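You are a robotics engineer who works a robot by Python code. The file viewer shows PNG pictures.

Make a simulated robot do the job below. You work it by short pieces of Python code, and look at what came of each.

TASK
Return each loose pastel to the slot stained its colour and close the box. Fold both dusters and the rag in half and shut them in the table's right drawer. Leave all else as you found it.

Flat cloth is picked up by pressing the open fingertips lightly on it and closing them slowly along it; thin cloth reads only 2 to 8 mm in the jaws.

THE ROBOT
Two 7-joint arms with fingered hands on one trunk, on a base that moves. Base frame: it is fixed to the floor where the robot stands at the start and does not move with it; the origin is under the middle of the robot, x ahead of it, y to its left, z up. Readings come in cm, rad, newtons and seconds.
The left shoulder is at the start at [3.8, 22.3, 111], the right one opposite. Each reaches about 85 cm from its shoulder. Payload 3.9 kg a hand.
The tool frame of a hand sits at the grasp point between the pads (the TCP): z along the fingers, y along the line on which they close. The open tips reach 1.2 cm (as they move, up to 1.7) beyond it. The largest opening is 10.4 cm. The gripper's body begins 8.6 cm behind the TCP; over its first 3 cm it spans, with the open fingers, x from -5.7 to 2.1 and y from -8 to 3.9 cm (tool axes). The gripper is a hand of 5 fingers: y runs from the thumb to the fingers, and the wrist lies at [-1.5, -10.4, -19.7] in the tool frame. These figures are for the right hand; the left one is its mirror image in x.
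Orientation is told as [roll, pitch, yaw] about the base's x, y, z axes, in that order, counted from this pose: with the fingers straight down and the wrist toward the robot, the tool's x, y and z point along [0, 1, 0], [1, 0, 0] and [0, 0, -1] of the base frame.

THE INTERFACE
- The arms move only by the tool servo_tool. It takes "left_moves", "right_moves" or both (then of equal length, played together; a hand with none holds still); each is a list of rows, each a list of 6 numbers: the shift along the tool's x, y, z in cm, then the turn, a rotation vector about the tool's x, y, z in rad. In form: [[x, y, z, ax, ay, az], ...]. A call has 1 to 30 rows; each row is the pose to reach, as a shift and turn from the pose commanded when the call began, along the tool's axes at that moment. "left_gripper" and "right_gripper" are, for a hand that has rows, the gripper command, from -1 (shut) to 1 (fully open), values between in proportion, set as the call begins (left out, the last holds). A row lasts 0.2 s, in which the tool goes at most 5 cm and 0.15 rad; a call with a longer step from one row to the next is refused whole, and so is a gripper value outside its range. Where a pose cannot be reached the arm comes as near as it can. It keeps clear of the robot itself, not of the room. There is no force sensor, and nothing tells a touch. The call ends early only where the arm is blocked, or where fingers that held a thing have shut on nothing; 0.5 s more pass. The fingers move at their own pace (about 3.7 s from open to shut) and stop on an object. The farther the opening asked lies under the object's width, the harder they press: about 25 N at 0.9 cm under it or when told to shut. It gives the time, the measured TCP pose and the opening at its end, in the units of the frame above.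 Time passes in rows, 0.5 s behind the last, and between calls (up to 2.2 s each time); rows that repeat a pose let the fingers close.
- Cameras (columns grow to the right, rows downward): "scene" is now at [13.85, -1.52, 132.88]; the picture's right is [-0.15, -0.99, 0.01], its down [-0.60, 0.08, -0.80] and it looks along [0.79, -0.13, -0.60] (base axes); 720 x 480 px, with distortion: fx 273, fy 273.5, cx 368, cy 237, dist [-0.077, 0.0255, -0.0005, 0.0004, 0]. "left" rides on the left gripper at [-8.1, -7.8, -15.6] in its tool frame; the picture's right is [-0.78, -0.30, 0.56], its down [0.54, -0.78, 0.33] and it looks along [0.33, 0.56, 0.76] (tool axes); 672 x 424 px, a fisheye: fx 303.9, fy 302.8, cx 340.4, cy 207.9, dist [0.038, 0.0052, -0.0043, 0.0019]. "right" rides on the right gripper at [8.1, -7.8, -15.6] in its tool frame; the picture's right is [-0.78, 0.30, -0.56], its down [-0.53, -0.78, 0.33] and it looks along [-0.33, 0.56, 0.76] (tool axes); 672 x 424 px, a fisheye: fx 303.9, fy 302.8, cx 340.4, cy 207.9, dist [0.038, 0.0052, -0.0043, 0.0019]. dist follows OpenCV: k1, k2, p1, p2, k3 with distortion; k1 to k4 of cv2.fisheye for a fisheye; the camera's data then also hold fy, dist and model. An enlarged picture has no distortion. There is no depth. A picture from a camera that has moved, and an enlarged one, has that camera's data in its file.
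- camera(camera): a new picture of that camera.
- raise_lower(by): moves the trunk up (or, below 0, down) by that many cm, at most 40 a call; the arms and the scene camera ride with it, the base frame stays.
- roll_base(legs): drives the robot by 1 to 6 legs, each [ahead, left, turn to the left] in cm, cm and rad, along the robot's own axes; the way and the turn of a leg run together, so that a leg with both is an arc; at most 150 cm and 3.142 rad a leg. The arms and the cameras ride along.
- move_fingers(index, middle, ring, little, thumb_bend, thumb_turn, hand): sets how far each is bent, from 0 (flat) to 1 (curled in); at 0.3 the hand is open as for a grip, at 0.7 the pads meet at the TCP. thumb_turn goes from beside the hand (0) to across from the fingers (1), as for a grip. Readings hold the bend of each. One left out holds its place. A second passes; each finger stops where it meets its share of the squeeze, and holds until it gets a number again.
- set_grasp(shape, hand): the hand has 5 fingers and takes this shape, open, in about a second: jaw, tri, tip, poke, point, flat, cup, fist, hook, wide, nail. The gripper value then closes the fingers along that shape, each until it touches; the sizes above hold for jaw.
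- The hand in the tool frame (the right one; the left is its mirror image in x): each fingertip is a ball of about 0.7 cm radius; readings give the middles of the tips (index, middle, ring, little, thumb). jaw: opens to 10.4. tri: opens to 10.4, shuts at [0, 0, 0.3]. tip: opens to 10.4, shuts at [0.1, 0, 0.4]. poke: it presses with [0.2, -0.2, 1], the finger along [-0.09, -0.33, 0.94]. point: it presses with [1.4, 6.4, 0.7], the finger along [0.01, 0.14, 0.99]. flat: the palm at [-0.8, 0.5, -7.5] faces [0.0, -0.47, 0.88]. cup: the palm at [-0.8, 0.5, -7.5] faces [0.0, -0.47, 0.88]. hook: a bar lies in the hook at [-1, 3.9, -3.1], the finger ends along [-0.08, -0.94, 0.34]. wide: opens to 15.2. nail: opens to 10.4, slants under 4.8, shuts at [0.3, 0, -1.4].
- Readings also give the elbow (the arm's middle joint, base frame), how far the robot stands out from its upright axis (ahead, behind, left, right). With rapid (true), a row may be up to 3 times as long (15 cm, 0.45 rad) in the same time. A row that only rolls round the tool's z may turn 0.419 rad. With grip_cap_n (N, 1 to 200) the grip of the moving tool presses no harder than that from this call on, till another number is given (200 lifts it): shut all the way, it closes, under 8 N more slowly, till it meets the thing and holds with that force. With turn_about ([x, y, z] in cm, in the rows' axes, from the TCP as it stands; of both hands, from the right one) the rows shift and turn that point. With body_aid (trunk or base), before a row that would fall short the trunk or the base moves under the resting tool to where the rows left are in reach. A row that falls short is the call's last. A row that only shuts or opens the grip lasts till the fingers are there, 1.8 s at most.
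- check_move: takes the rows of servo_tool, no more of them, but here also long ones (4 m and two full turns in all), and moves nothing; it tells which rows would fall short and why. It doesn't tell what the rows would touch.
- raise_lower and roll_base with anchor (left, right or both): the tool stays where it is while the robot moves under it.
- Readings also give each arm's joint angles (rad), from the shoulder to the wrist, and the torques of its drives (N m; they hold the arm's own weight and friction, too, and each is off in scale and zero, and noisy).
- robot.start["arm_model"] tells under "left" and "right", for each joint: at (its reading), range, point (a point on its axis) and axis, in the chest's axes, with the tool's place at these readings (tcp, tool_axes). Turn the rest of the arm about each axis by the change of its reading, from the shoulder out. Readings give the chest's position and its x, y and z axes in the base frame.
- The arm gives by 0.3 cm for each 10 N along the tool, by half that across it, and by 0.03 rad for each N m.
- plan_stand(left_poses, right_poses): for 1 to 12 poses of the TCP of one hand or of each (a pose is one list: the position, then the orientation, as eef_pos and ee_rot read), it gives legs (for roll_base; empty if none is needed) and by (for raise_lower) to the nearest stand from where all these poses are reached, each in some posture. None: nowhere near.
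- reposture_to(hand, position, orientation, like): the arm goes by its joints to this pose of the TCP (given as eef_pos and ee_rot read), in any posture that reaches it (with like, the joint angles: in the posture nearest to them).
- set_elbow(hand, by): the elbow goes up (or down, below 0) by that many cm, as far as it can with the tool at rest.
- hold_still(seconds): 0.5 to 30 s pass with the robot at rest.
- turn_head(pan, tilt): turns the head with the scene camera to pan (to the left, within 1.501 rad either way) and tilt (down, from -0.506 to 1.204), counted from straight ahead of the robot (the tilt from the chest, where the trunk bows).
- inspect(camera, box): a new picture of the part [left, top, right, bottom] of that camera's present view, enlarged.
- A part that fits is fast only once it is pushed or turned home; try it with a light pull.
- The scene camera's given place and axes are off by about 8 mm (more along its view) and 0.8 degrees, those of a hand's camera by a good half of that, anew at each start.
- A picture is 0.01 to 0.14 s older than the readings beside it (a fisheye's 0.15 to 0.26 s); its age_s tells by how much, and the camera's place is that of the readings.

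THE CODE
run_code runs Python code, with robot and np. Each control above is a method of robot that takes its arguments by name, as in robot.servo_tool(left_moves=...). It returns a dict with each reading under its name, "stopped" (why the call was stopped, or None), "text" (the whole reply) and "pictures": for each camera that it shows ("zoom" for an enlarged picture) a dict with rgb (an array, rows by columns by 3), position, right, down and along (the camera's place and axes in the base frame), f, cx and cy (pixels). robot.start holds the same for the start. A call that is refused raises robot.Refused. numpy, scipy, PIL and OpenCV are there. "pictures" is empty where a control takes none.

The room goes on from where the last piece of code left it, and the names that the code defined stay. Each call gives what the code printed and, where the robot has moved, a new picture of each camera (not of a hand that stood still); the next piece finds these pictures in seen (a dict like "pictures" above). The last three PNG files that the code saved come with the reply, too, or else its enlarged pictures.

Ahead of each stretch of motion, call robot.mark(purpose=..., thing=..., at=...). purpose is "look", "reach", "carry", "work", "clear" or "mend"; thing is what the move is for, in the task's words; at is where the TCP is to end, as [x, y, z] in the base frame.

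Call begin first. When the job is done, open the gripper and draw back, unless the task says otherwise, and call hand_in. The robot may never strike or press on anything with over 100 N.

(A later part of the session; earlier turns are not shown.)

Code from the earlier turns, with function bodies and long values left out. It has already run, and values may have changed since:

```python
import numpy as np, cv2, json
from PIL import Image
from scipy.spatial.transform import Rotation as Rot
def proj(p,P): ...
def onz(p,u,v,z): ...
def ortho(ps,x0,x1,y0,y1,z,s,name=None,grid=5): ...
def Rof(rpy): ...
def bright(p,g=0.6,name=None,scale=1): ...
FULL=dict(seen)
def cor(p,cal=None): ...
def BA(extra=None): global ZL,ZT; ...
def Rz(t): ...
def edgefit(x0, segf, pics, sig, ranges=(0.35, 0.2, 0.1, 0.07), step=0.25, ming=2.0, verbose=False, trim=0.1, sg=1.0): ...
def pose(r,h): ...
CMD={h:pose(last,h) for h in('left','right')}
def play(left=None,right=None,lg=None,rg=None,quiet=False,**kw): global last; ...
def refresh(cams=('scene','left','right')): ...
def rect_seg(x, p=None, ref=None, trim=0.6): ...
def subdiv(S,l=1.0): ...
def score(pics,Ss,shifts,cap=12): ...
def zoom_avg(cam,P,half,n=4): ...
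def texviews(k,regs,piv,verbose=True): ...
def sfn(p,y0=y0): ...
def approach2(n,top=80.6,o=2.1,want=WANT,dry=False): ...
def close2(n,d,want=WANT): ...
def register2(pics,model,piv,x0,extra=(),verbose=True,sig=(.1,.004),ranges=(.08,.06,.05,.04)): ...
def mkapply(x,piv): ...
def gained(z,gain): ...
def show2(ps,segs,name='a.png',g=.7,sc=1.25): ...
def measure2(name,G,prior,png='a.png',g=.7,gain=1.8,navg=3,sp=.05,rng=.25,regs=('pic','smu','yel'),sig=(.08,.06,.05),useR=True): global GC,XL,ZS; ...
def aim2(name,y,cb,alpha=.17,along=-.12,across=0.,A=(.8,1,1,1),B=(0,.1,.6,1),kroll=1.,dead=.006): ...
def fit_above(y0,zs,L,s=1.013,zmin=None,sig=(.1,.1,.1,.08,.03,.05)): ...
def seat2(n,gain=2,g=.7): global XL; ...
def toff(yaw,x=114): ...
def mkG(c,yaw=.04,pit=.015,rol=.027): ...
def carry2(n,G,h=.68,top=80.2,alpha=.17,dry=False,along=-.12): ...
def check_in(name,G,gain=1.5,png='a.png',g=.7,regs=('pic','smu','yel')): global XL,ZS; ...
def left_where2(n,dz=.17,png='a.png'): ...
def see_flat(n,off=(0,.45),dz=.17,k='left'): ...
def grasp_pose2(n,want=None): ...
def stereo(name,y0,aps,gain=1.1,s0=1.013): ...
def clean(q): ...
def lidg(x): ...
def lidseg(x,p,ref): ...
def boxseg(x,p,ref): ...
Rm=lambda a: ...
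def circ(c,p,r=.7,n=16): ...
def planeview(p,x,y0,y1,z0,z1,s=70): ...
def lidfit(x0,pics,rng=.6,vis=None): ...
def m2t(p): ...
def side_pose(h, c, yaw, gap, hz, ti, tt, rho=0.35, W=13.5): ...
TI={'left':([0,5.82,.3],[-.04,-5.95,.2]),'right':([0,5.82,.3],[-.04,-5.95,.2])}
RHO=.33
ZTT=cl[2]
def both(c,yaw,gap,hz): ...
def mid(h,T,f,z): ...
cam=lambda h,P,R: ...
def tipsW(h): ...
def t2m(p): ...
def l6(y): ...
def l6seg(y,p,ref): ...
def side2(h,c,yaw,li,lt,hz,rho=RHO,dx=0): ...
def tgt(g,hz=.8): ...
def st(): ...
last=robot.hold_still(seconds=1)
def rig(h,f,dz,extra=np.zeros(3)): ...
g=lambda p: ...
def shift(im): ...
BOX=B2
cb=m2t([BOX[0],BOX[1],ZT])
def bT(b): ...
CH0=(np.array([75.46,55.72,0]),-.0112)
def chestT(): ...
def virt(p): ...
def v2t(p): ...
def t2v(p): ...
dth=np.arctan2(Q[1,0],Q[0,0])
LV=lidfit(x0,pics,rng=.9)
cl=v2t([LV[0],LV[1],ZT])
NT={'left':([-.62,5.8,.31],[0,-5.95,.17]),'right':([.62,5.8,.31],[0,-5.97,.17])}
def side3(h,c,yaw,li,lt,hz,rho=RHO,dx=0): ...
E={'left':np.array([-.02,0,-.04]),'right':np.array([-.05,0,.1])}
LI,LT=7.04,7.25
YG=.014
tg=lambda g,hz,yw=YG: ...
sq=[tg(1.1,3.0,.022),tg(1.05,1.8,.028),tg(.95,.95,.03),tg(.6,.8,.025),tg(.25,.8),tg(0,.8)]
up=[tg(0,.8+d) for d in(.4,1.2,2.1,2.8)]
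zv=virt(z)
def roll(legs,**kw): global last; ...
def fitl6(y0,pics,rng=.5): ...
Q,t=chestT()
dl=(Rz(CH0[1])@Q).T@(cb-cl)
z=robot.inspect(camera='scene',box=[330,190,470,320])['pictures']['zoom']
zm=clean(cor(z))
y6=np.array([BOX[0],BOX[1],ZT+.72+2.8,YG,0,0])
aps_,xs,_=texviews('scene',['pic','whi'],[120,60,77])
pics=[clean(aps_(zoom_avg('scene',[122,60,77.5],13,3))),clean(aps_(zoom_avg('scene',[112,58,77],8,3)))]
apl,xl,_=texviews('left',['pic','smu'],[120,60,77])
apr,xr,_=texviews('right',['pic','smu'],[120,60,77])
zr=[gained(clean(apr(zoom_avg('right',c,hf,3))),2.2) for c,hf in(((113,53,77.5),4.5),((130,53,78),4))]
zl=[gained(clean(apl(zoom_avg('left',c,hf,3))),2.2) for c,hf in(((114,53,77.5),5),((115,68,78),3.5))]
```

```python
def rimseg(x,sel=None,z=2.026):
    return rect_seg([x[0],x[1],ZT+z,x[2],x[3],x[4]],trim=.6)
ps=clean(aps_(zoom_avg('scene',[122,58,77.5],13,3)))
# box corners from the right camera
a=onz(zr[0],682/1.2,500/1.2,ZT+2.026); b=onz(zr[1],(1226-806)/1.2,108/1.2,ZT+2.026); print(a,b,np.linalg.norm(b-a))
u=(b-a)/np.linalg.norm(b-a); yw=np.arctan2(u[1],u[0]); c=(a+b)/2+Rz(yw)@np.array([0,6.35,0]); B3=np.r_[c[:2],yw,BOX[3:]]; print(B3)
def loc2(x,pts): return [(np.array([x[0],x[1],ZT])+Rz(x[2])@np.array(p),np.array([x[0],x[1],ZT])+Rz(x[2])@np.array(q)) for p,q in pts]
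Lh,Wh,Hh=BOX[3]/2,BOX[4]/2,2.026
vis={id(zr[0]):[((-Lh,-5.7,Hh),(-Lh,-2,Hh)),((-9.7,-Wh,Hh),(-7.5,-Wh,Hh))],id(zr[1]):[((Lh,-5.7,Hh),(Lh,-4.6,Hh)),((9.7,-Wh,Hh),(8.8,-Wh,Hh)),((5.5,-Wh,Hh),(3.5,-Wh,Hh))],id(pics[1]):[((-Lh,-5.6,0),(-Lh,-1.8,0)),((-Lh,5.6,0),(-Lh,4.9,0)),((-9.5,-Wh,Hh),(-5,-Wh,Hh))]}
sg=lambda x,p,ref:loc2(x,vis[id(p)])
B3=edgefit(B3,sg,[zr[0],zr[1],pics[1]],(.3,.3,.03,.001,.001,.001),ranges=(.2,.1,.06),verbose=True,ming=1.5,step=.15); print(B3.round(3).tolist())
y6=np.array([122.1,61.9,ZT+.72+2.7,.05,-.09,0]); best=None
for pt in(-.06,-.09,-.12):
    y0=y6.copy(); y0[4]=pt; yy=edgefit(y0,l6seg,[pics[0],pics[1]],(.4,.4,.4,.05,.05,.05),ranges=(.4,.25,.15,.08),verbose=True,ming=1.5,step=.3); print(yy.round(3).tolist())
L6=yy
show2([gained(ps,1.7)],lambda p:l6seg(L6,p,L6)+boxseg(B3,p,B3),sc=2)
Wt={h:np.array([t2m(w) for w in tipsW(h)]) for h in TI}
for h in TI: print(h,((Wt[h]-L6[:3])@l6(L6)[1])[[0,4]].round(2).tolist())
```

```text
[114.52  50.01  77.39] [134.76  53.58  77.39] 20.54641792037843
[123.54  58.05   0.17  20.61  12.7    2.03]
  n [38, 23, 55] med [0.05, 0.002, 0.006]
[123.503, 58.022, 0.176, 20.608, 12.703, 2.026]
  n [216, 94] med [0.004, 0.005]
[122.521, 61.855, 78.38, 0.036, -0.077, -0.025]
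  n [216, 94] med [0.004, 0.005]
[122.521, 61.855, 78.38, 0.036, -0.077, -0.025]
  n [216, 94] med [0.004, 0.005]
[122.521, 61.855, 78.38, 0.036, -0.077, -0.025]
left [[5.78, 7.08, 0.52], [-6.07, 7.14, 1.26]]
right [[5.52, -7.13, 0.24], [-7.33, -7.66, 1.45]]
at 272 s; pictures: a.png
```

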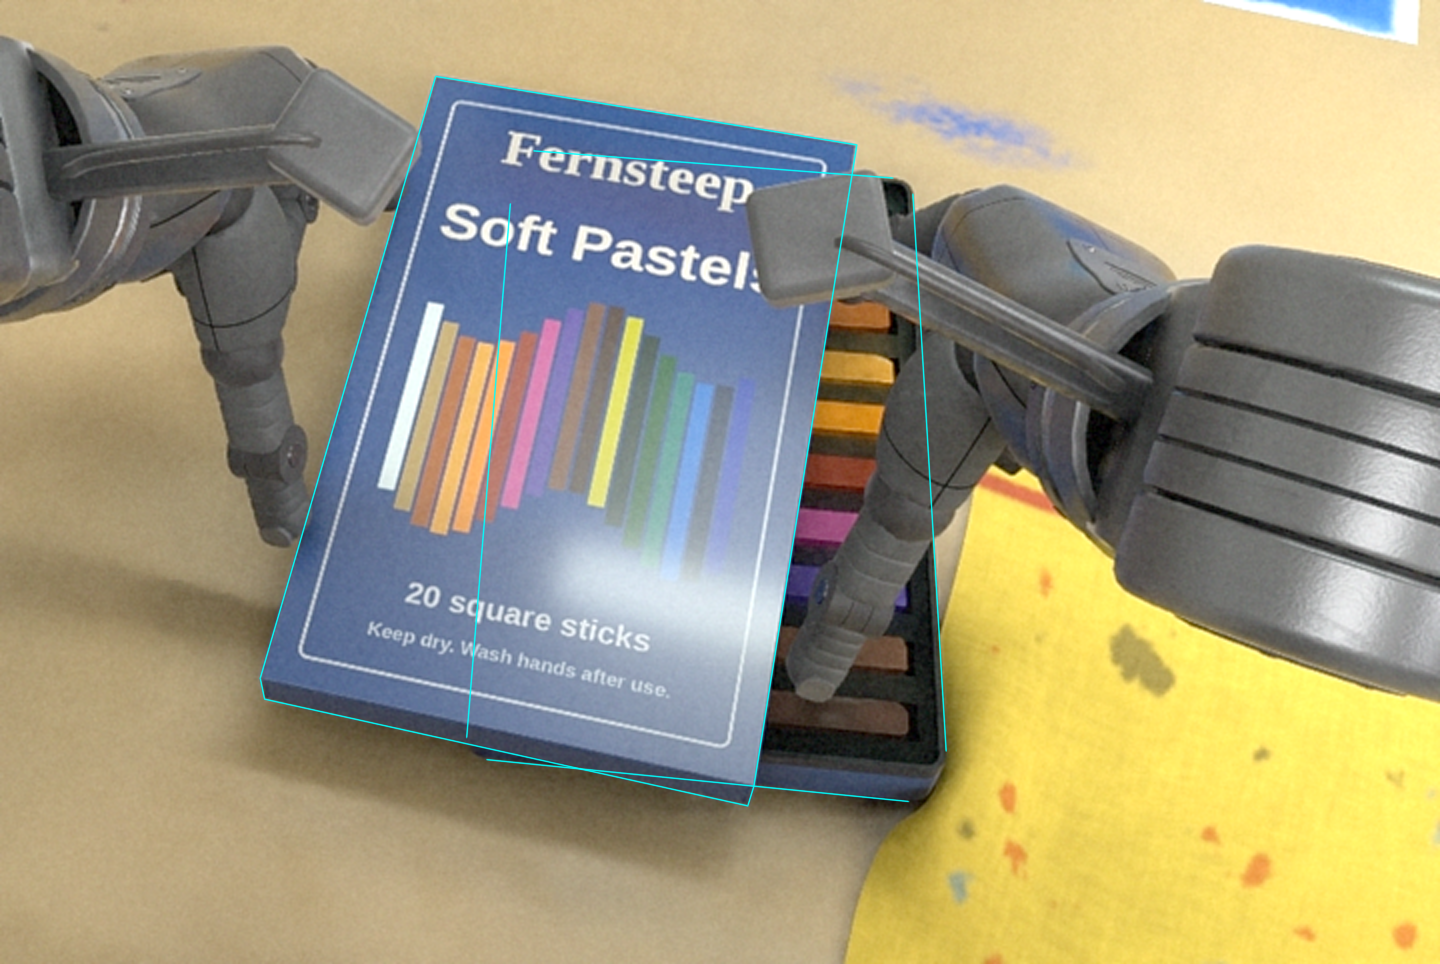

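```python
BOX=B3.copy()
def inbox(y): return np.r_[Rz(BOX[2]).T@(y[:3]-[BOX[0],BOX[1],ZT+2.026+.72]),y[3]-BOX[2],y[4],y[5]]
print(inbox(L6))
def about(T,piv,rv):
    Q=Rot.from_rotvec(rv).as_matrix(); return (piv+Q@(T[0]-piv),Q@T[1])
def idx(h): return CMD[h][0]+CMD[h][1]@np.array(last[h+'_fingertips'][0])
c0=m2t(L6[:3]); tgm=np.array([BOX[0],BOX[1],L6[2]])+Rz(BOX[2])@np.array([-.35,0,0]); c1=m2t(tgm); dy_=BOX[2]-L6[3]
N=12; tt=np.arange(1,N+1)/N; ff=.25*tt+.75*(1-np.cos(np.pi*tt))/2
pp={h:[] for h in TI}
for k,f in enumerate(ff):
    for h in TI:
        T=CMD[h]
        if h=='left': T=about(T,idx(h),np.array([0,-.05*min(1,max(0,(k)/2)),-.022*min(1,k+1)]))
        T=about(T,c0,[0,0,dy_*f]); pp[h].append((T[0]+(c1-c0)*f,T[1]))
for h in TI:
    P,R=pp[h][-1]; W_=np.array([t2m(P+R@f) for f in np.array(last[h+'_fingertips'])[[0,4]]]); print(h,((W_-[BOX[0],BOX[1],ZT])@Rz(BOX[2])).round(2).tolist())
robot.mark(purpose='mend',thing='box lid',at=pp['left'][-1][0].tolist())
play(left=pp['left'],right=pp['right']); ny=Rz(BOX[2])@np.array([0,1.,0]); st()
def lidnow(y0,png='a.png',rng=.8):
    global L6,PS
    refresh(); aps_,xs,_=texviews('scene',['pic','whi'],[120,60,77],verbose=False); c=np.array([BOX[0],BOX[1],77.5]); u=Rz(BOX[2])@[1.,0,0]
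    PS=[clean(aps_(zoom_avg('scene',c,13,2))),clean(aps_(zoom_avg('scene',c-10*u,8,2)))]
    y0=np.array(y0,float); g_=np.arange(-rng,rng+.001,.1); sh=np.array([[i,j,0] for i in g_ for j in g_]); best=(-1,)
    for a in(-.04,-.02,0,.02,.04):
      for dp in(0,-.04,-.07):
        y=y0+[0,0,dp*5.7,a,dp,0]; sc=score(PS,[subdiv(np.array(l6seg(y,p,y)),1.) for p in PS],sh,cap=5)
        if sc.max()>best[0]: y[:3]+=sh[sc.argmax()]; best=(sc.max(),y)
    L6=edgefit(best[1],l6seg,PS,(.4,.4,.4,.05,.05,.05),ranges=(.3,.2,.12,.08),verbose=True,ming=1.5,step=.3); print('lid in box frame',inbox(L6).round(3).tolist())
    show2([gained(p,1.7) for p in PS],lambda p:l6seg(L6,p,L6)+boxseg(BOX,p,BOX),png,sc=1.17)
    Wt={h:np.array([t2m(w) for w in tipsW(h)]) for h in TI}
    for h in TI: print(h,((Wt[h]-L6[:3])@l6(L6)[1])[[0,4]].round(2).tolist())
lidnow(np.r_[tgm,BOX[2],L6[4],L6[5]])
```

```text
[-0.3   3.95  0.27 -0.14 -0.08 -0.03]
left [[5.34, 6.94, 3.73], [-6.5, 7.35, 2.98]]
right [[5.1, -6.8, 3.72], [-7.8, -7.42, 3.91]]
left at [121.62  65.53  78.76] rpy [-0.335, -0.045, 0.18] err [-0.    0.13  0.02] [-0.003, -0.001, 0.009] open 10.68 elb [96.7, 98.8, 92.9] t 274.8
right at [124.03  50.15  79.09] rpy [0.328, 0.012, 0.114] err [ 0.01 -0.26  0.19] [-0.003, 0.006, -0.007] open 11.59 elb [103.4, 13.4, 101.6] t 274.8
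left [[-0.43, 6.15, 0.15], [0.02, -5.95, 0.2]] 10.68 [0.28, 0.93, 0.95, 0.96, 0.33, 0.97] err across 0.13 [6.5, -10.4, 0.2, 3.0, -0.2, 1.0, -0.2]
right [[1.11, 6.11, 0.16], [-0.22, -6.97, -0.33]] 11.59 [0.29, 0.93, 0.95, 0.96, 0.2, 0.98] err across -0.26 [-0.6, 1.6, 1.1, 0.9, 0.4, 1.5, -0.1]
  n [231, 115] med [0.005, 0.007]
lid in box frame [-0.387, 0.052, 0.15, -0.003, -0.079, -0.024]
left [[5.78, 7.08, 0.58], [-6.1, 7.39, 0.78]]
right [[5.54, -7.08, 0.44], [-7.3, -7.74, 1.64]]
at 275 s; pictures: scene, right, left, a.png
```

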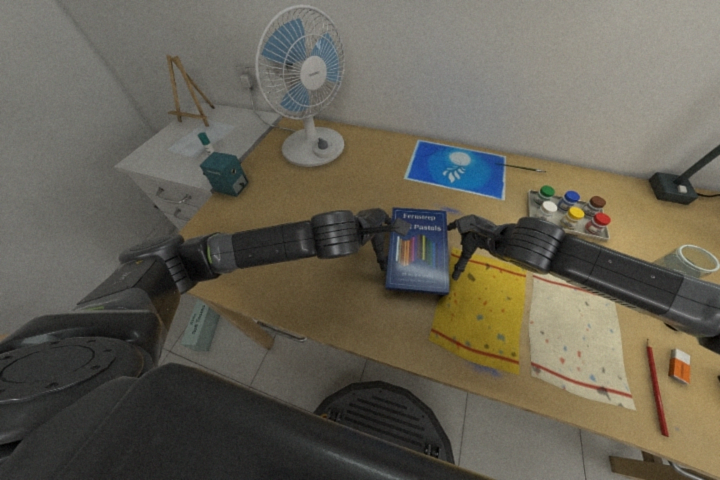

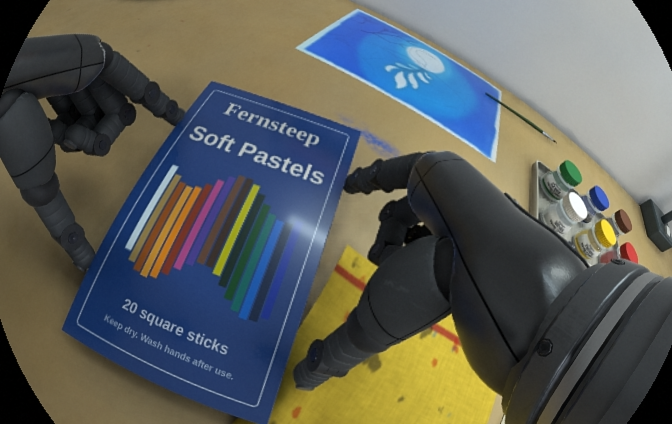

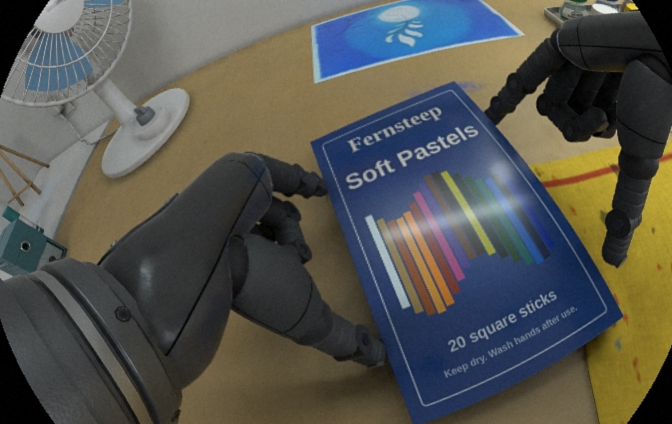

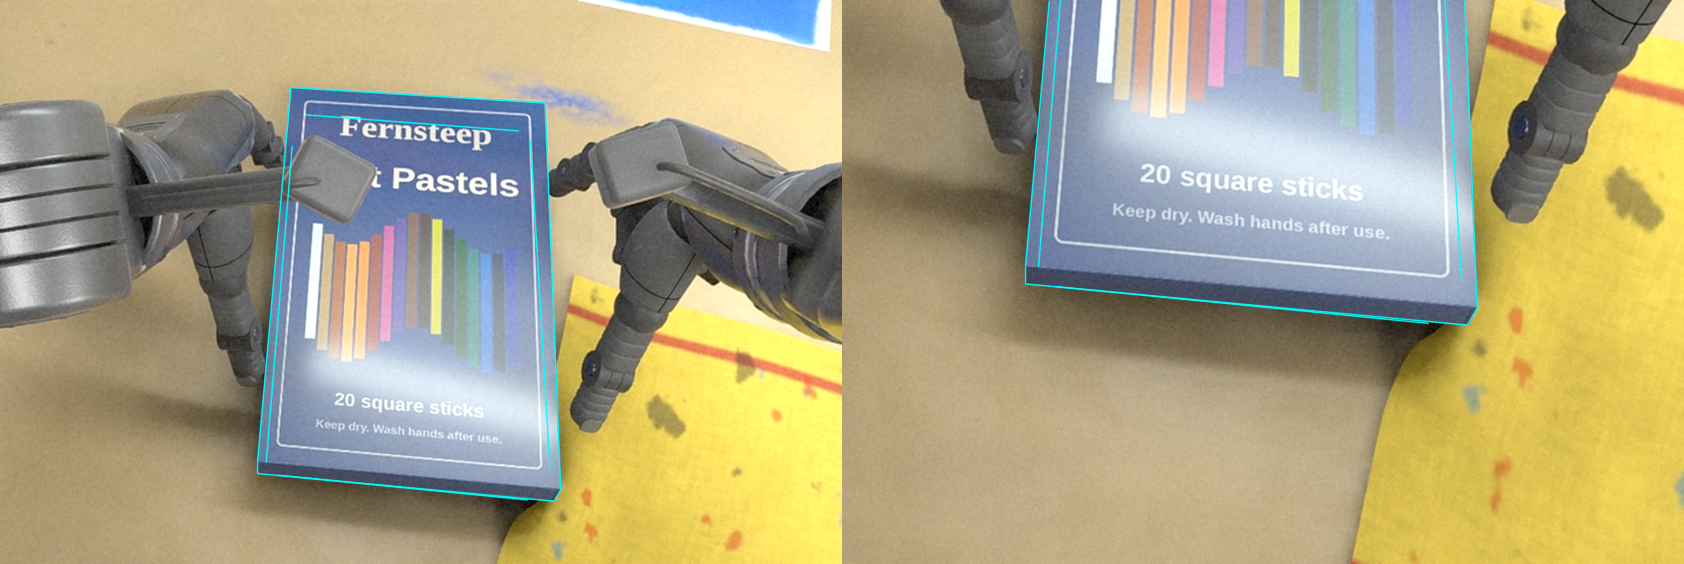

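```python
aps_,xs,_=texviews('scene',['pic','whi'],[120,60,77],verbose=False)
zc=clean(aps_(zoom_avg('scene',[113,52,76.5],4,5))); zd=clean(aps_(zoom_avg('scene',[112,61,76.5],4,5)))
a=ortho([pics[1]],104,122,42,66,ZT,34,None,0); b=ortho([PS[1]],104,122,42,66,ZT,34,None,0)
Image.fromarray((255*(np.hstack([a,b])/255.)**.6).astype(np.uint8)).save('b.png')
show2([gained(zd,2.5),gained(zc,2.5)],[],'a.png',sc=1.17)
print(inbox(L6).round(3).tolist())
```

```text
[-0.387, 0.052, 0.15, -0.003, -0.079, -0.024]
at 275 s; pictures: b.png, a.png
```

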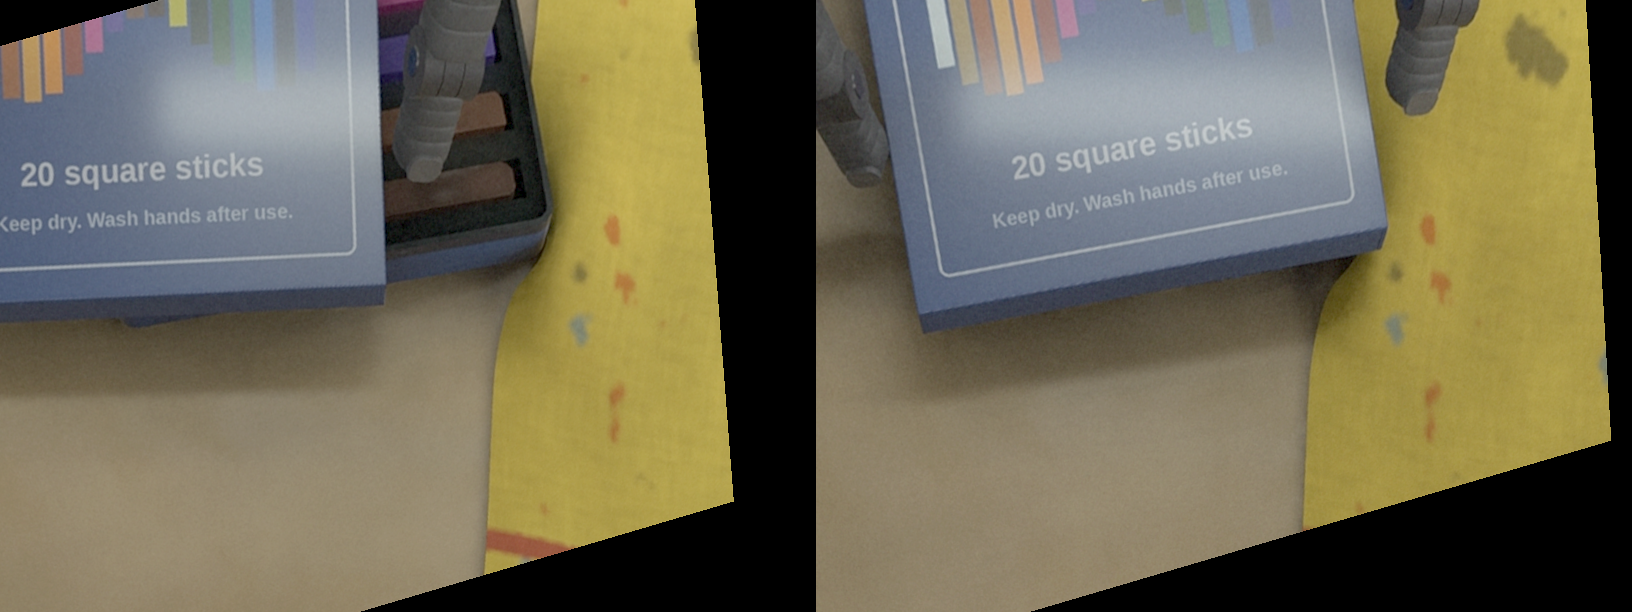

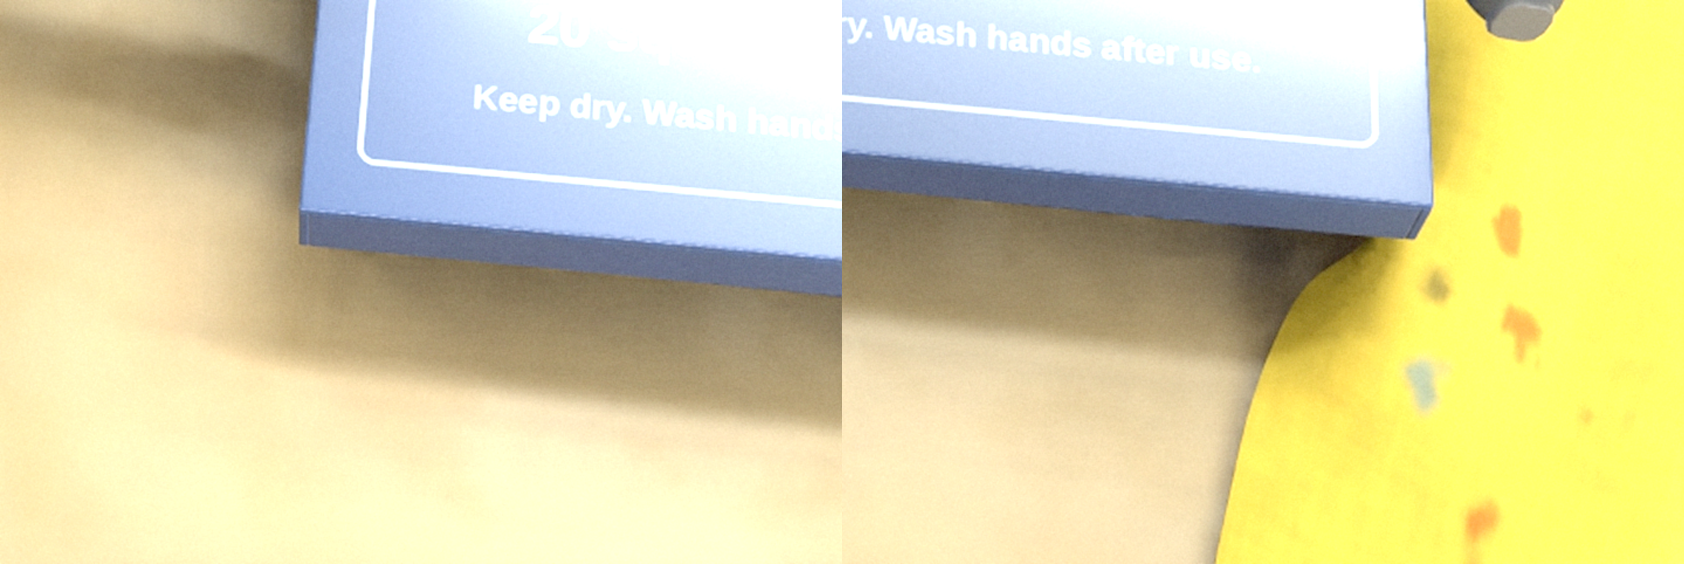

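```python
Rb=Rz(BOX[2]); sq=[(.15,-.06,0),(.33,-.09,-.1),(.36,-.08,-.45),(.36,-.06,-.85),(.36,-.06,-1.2)]
robot.mark(purpose='carry',thing='box lid',at=(CMD['left'][0]+Rb@np.array([.36,-.06,-2.1])).tolist())
play(left=[(CMD['left'][0]+Rb@np.array(s),CMD['left'][1]) for s in sq],right=[(CMD['right'][0]+Rb@np.array(s),CMD['right'][1]) for s in sq]); st()
y0=L6.copy(); y0[:3]+=Rb@np.array([.36,-.06,-.95]); y0[4]=-.02
lidnow(y0,rng=.4)
```

```text
left at [122.03  65.49  77.65] rpy [-0.337, -0.045, 0.178] err [0.04 0.09 0.11] [-0.005, -0.002, 0.007] open 10.71 elb [96.5, 98.5, 92.5] t 276.1
right at [124.45  50.09  77.84] rpy [0.328, 0.012, 0.114] err [ 0.06 -0.33  0.14] [-0.003, 0.006, -0.007] open 11.59 elb [103.3, 13.6, 101.0] t 276.1
left [[-0.43, 6.15, 0.15], [0.02, -5.95, 0.2]] 10.71 [0.27, 0.93, 0.95, 0.96, 0.33, 0.97] err across 0.08 [5.5, -10.3, -0.3, 2.8, -0.2, 1.0, -0.1]
right [[1.11, 6.11, 0.16], [-0.22, -6.97, -0.33]] 11.59 [0.29, 0.93, 0.95, 0.96, 0.2, 0.98] err across -0.33 [0.0, 0.9, 0.8, 1.0, 0.3, 1.5, -0.0]
  n [225, 109] med [0.009, 0.007]
lid in box frame [0.537, -0.092, -1.044, -0.011, -0.021, -0.026]
left [[5.15, 7.13, 1.03], [-6.72, 7.39, 0.54]]
right [[5.02, -7.03, 0.7], [-7.86, -7.79, 1.14]]
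at 276 s; pictures: scene, right, left, a.png
```

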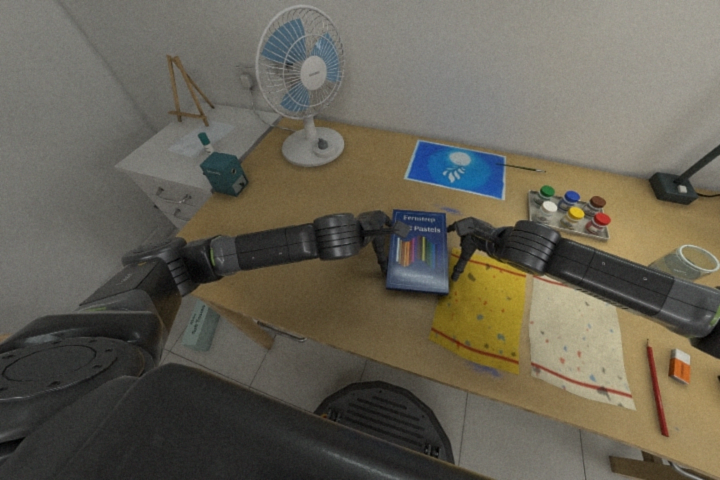

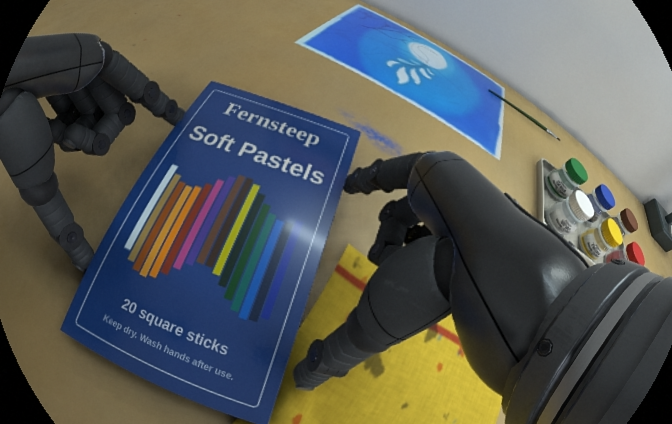

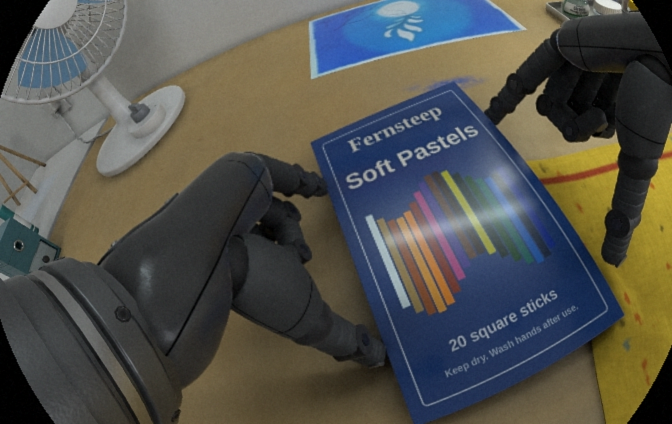

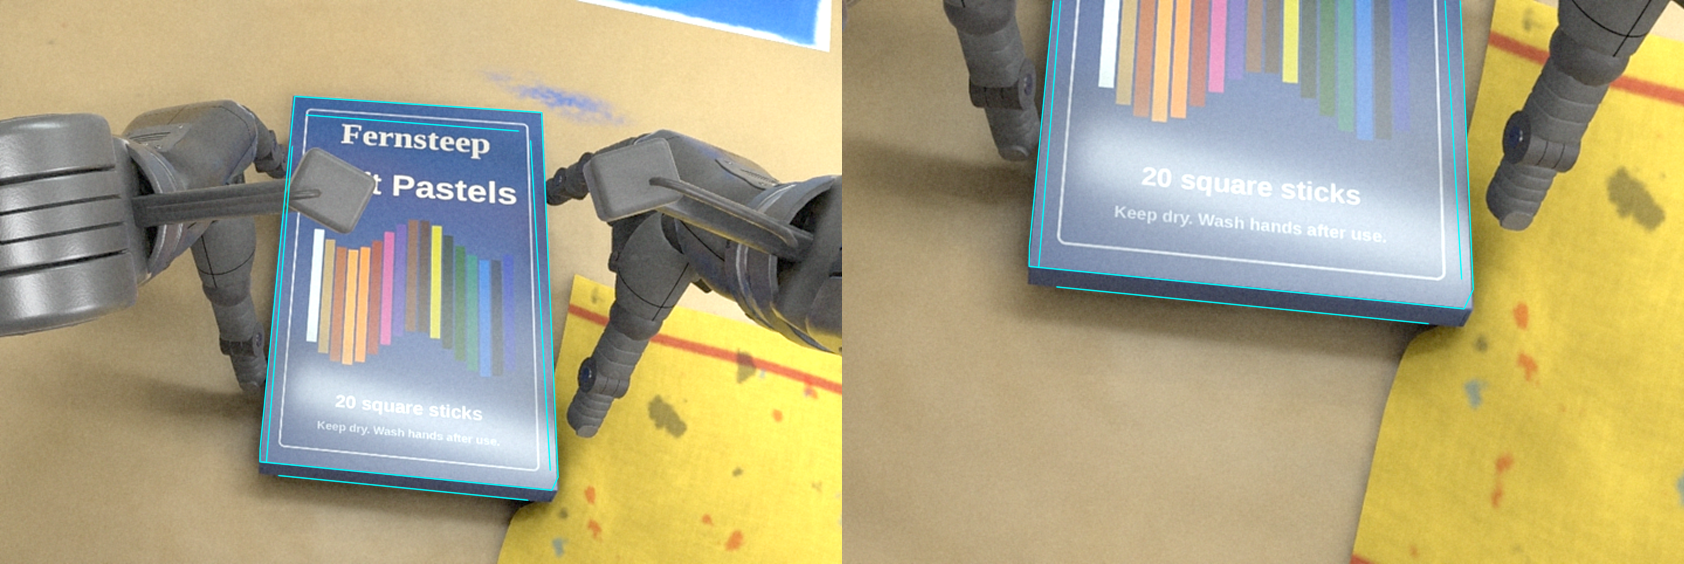

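```python
def topseg(y,p=None,ref=None):
    c,R,d=l6(y); k=[c+R@np.array([a*d[0]/2,b*d[1]/2,d[2]/2]) for a,b in[(1,1),(1,-1),(-1,-1),(-1,1)]]
    return [(k[j],k[(j+1)%4]) for j in range(4)]
def handfit(k,y0,regs=('pic','smu'),verbose=True):
    ap,x,_=texviews(k,list(regs),[123,58,77],verbose=False); c,R,d=l6(y0); zs=[]
    for a,b in[(1,1),(1,-1),(-1,-1),(-1,1),(0,1),(0,-1)]:
        q=c+R@np.array([a*d[0]/2*.85,b*d[1]/2*.8,d[2]/2]); uv=proj(FULL[k],q)[0]
        if 20<uv[0]<650 and 10<uv[1]<424: zs.append(clean(ap(zoom_avg(k,q,3.5,1))))
    sg=lambda y,p,ref:subdiv(np.array(l6seg(y,p,ref)),2.)
    y=edgefit(y0,sg,zs,(.5,.5,.6,.05,.05,.05),ranges=(.45,.3,.2,.12,.07),verbose=verbose,ming=2,step=.3)
    print(k,'reg',x[:3],'lid in box',inbox(y).round(3).tolist()); return y,zs
y0=np.r_[np.array([BOX[0],BOX[1],ZT+2.746-1.0]),BOX[2],-.075,-.024]
ys_=edgefit(y0,l6seg,PS,(.4,.4,.4,.05,.05,.05),ranges=(.3,.2,.12,.08),verbose=True,ming=1.5,step=.3); print('scene',inbox(ys_).round(3).tolist())
yl_,zl=handfit('left',ys_); yr_,zr=handfit('right',ys_)
show2([gained(z,1.6) for z in zl[:4]],lambda p:l6seg(yl_,p,yl_),'a.png',sc=.62); show2([gained(z,1.6) for z in zr[:4]],lambda p:l6seg(yr_,p,yr_),'b.png',sc=.62)
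show2([gained(p,1.7) for p in PS],lambda p:l6seg(ys_,p,ys_)+boxseg(BOX,p,BOX),'c.png',sc=1.17)
```

```text
n [230, 117] med [0.006, 0.006]
scene [0.003, -0.054, -0.867, -0.005, -0.065, -0.014]
  n [34, 36, 49, 37, 27, 37] med [0.003, 0.009, 0.002, 0.005, 0.02, 0.002]
left reg [-0.13 -0.08 -0.11] lid in box [-0.168, -0.084, -0.626, -0.002, -0.062, -0.017]
  n [35, 34, 34, 47, 34, 25] med [0.005, 0.004, 0.002, 0.004, 0.004, 0.003]
right reg [ 0.14  0.14 -0.21] lid in box [-0.199, -0.053, -0.554, -0.002, -0.064, -0.029]
at 276 s; pictures: a.png, b.png, c.png
```

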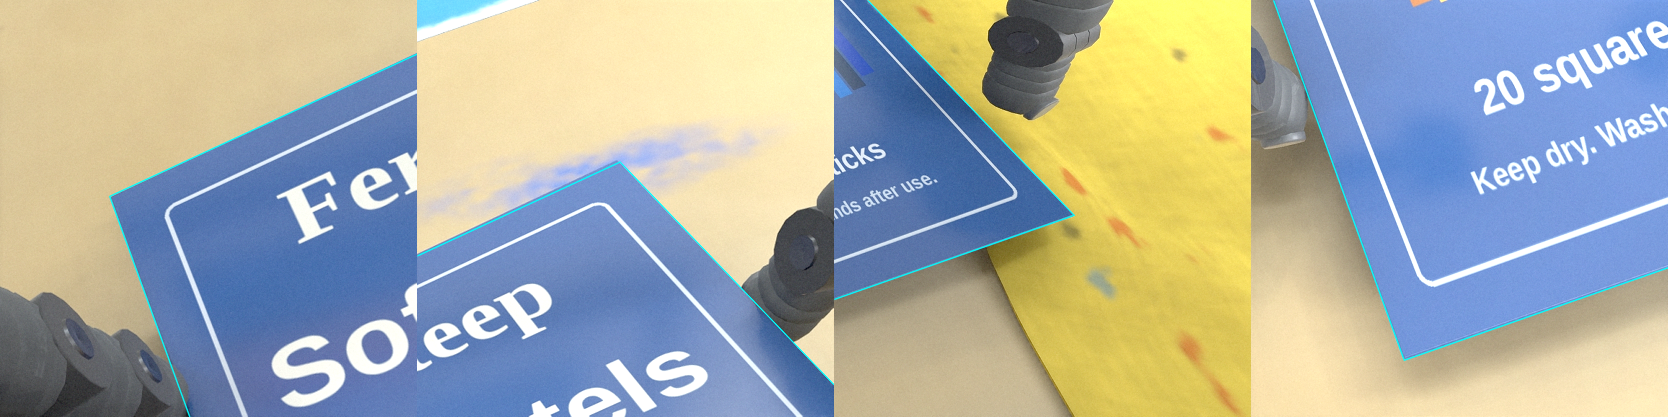

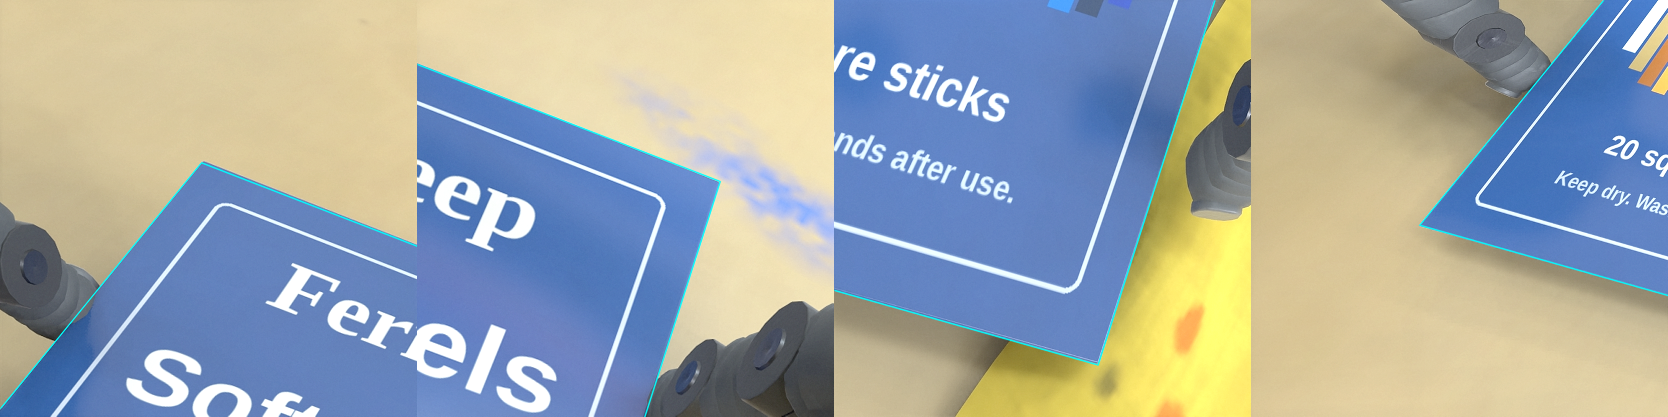

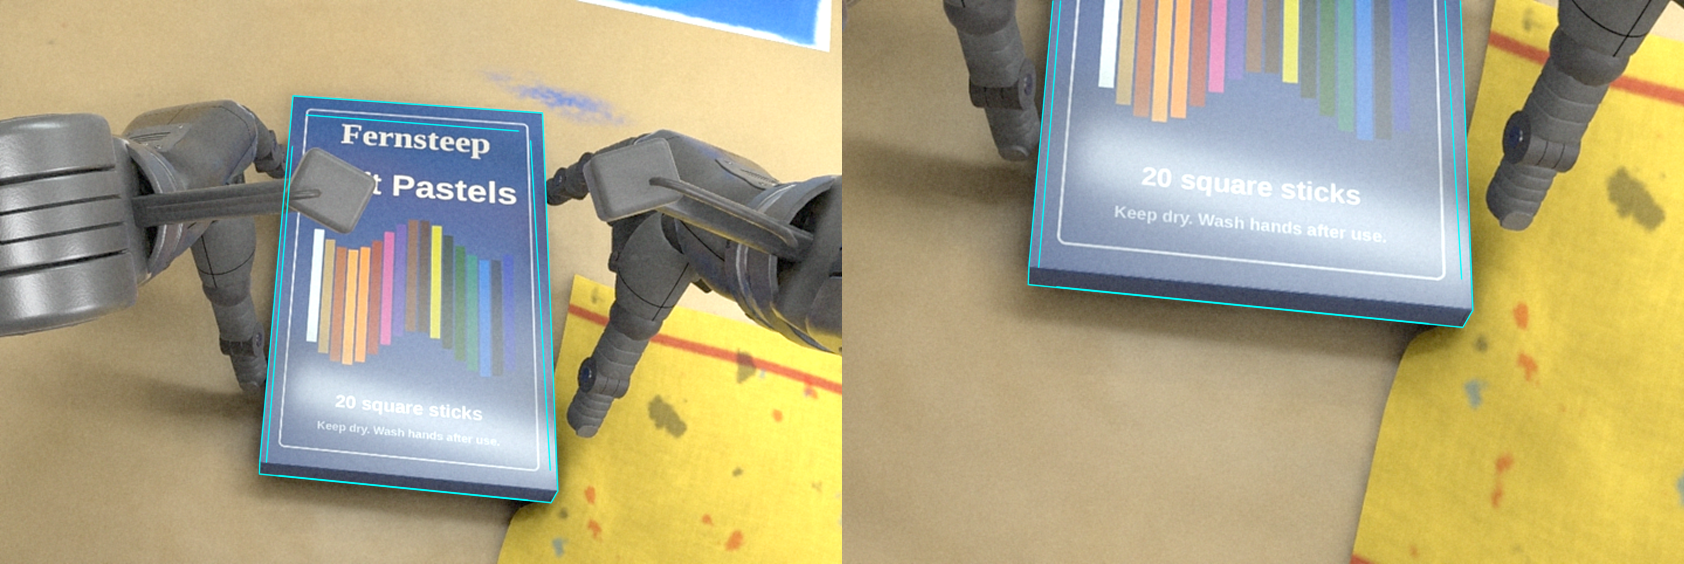

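```python
sq=[(.14,.04,.03),(.22,.05,-.05),(.2,.05,-.4),(.19,.05,-.75),(.19,.05,-1.0)]
pp={h:[] for h in TI}
for s in sq:
    for h in TI:
        T=about(CMD[h],idx(h),Rb@np.array([0,.045*max(0,-s[2]),0])) ; pp[h].append((T[0]+Rb@np.array(s),T[1]))
play(left=pp['left'],right=pp['right']); st(); refresh()
y0=np.r_[np.array([BOX[0],BOX[1],ZT+2.746-1.2]),BOX[2],-.005,-.01]
yl_,zl=handfit('left',y0); yr_,zr=handfit('right',y0)
aps_,xs,_=texviews('scene',['pic','whi'],[120,60,77],verbose=False)
PS=[clean(aps_(zoom_avg('scene',[BOX[0],BOX[1],77],13,2))),clean(aps_(zoom_avg('scene',[113,56,77],8,2)))]
L6=(yl_+yr_)/2; show2([gained(p,1.7) for p in PS],lambda p:l6seg(L6,p,L6)+boxseg(BOX,p,BOX),'c.png',sc=1.17)
```

```text
left at [122.16  65.58  76.95] rpy [-0.33, -0.004, 0.176] err [-0.    0.1   0.14] [0.003, -0.004, 0.005] open 10.71 elb [96.8, 98.4, 92.5] t 277.6
right at [124.58  50.2   77.11] rpy [0.326, 0.052, 0.112] err [ 0.02 -0.3   0.13] [-0.001, 0.001, -0.009] open 11.59 elb [103.9, 14.1, 101.3] t 277.6
left [[-0.43, 6.15, 0.15], [0.02, -5.95, 0.2]] 10.71 [0.27, 0.93, 0.95, 0.96, 0.33, 0.97] err across 0.10 [5.9, -9.7, -0.2, 3.2, -0.1, 1.0, -0.1]
right [[1.11, 6.11, 0.16], [-0.22, -6.97, -0.33]] 11.59 [0.29, 0.93, 0.95, 0.96, 0.2, 0.98] err across -0.30 [1.3, 0.5, 1.0, 0.6, 0.5, 1.5, -0.1]
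  n [34, 36, 78, 38, 28, 39] med [0.004, 0.008, 0.005, 0.003, 0.024, 0.003]
left reg [-0.16 -0.06  0.01] lid in box [-0.004, 0.001, -1.295, -0.006, -0.0, -0.018]
  n [36, 34, 35, 70, 37, 26] med [0.008, 0.005, 0.001, 0.002, 0.003, 0.015]
right reg [ 0.14  0.14 -0.14] lid in box [-0.062, 0.044, -1.186, -0.006, 0.001, -0.026]
at 278 s; pictures: scene, right, left, c.png
```

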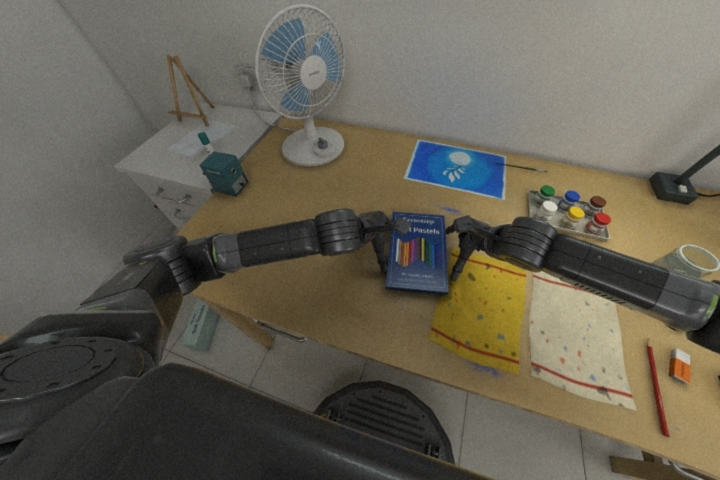

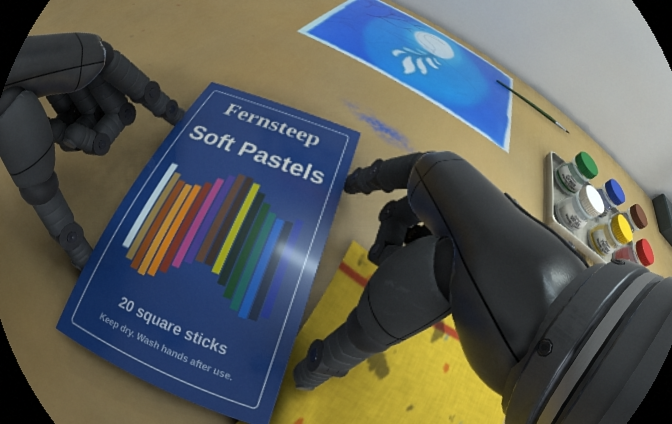

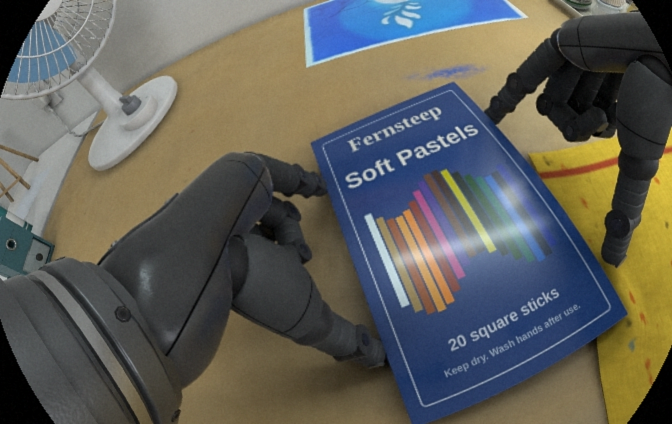

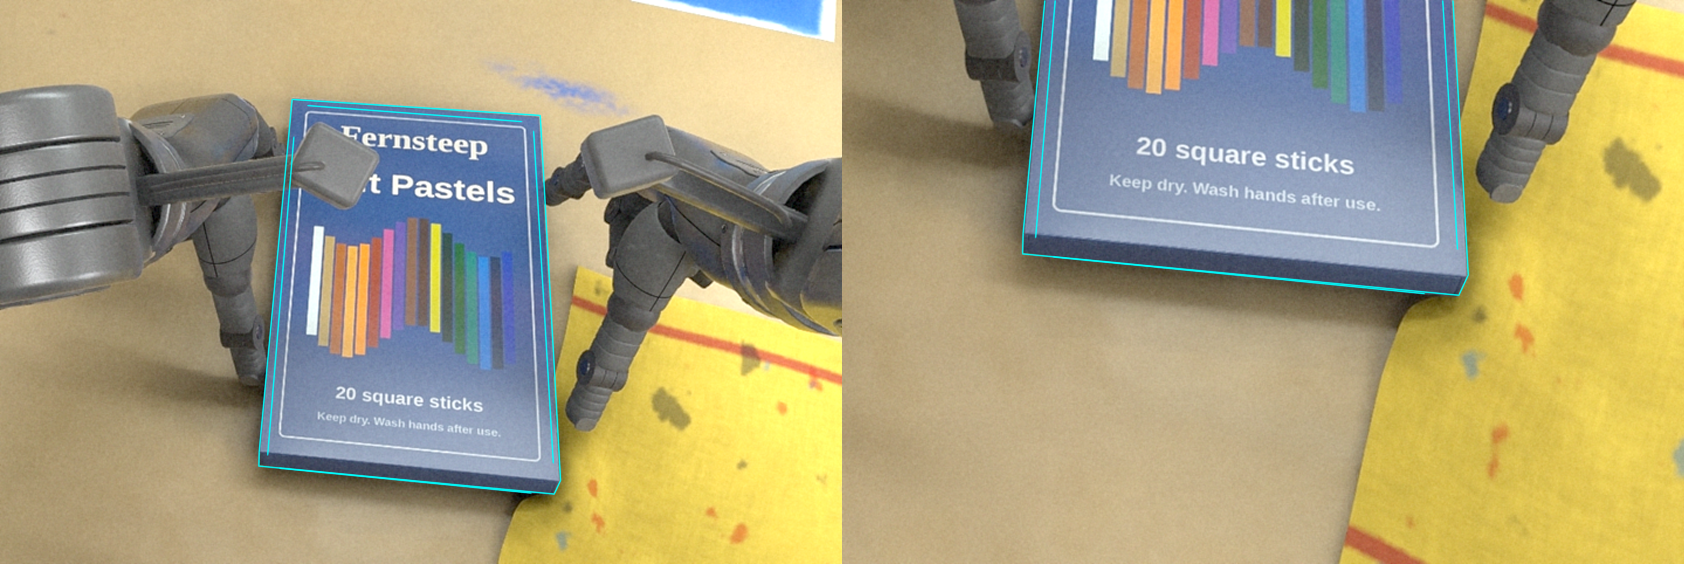

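```python
c0=m2t([BOX[0],BOX[1],ZT]); tgm=np.array([120.6,62.3,ZT]); c1=m2t(tgm); dy_=.012-BOX[2]
N=12; tt=np.arange(1,N+1)/N; ff=.25*tt+.75*(1-np.cos(np.pi*tt))/2
pp={h:[] for h in TI}
for k,f in enumerate(ff):
    for h in TI:
        T=about(CMD[h],c0,[0,0,dy_*f]); pp[h].append((T[0]+(c1-c0)*f+[0,0,-.15*min(1,(k+1)/3) if h=='right' else .03],T[1]))
robot.mark(purpose='mend',thing='pastel box',at=pp['left'][-1][0].tolist())
play(left=pp['left'],right=pp['right'])
ny=Rz(.012)@np.array([0,1.,0]); sq=((.45,0),(1.1,.4),(1.6,2),(1.8,4.5))
robot.mark(purpose='clear',thing='box lid',at=(CMD['left'][0]+[0,1.8,4.5]).tolist())
play(left=[(CMD['left'][0]+ny*s+[0,0,d],CMD['left'][1]) for s,d in sq],right=[(CMD['right'][0]-ny*s+[0,0,d],CMD['right'][1]) for s,d in sq])
refresh(); aps_,xs,_=texviews('scene',['pic','whi'],[120,60,77],verbose=False)
PS=[clean(aps_(zoom_avg('scene',[120.6,62,77],13,2))),clean(aps_(zoom_avg('scene',[111,62,77],8,2)))]
BOX=np.r_[tgm[:2],.012,BOX[3:]]; y0=np.r_[tgm[:2],ZT+2.746-1.27,.012,0,0]
L6=fitl6(y0,PS,rng=.5); print(inbox(L6).round(3).tolist())
show2([gained(p,1.7) for p in PS],lambda p:l6seg(L6,p,L6),'c.png',sc=1.17)
```

```text
left at [120.44  70.08  76.92] rpy [-0.332, 0.002, 0.019] err [0.01 0.1  0.08] [0.0, 0.001, 0.012] open 10.71 elb [93.5, 103.2, 96.1] t 280.4
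right at [120.44  54.46  76.96] rpy [0.323, 0.052, -0.045] err [ 0.09 -0.35  0.13] [-0.004, 0.001, -0.002] open 11.73 elb [104.8, 17.5, 98.4] t 280.4
left at [120.44  71.78  81.38] rpy [-0.333, 0.004, 0.01] err [0.03 0.   0.04] [-0.001, 0.003, 0.003] open 10.27 elb [93.1, 104.7, 98.6] t 281.8
right at [120.34  52.87  81.5 ] rpy [0.325, 0.054, -0.042] err [-0.03 -0.14  0.17] [-0.002, 0.003, 0.001] open 11.36 elb [104.8, 15.7, 101.1] t 281.8
  n [236, 119] med [0.003, 0.006]
[0.031, -0.029, -1.351, 0.008, 0.001, 0.001]
at 282 s; pictures: scene, right, left, c.png
```

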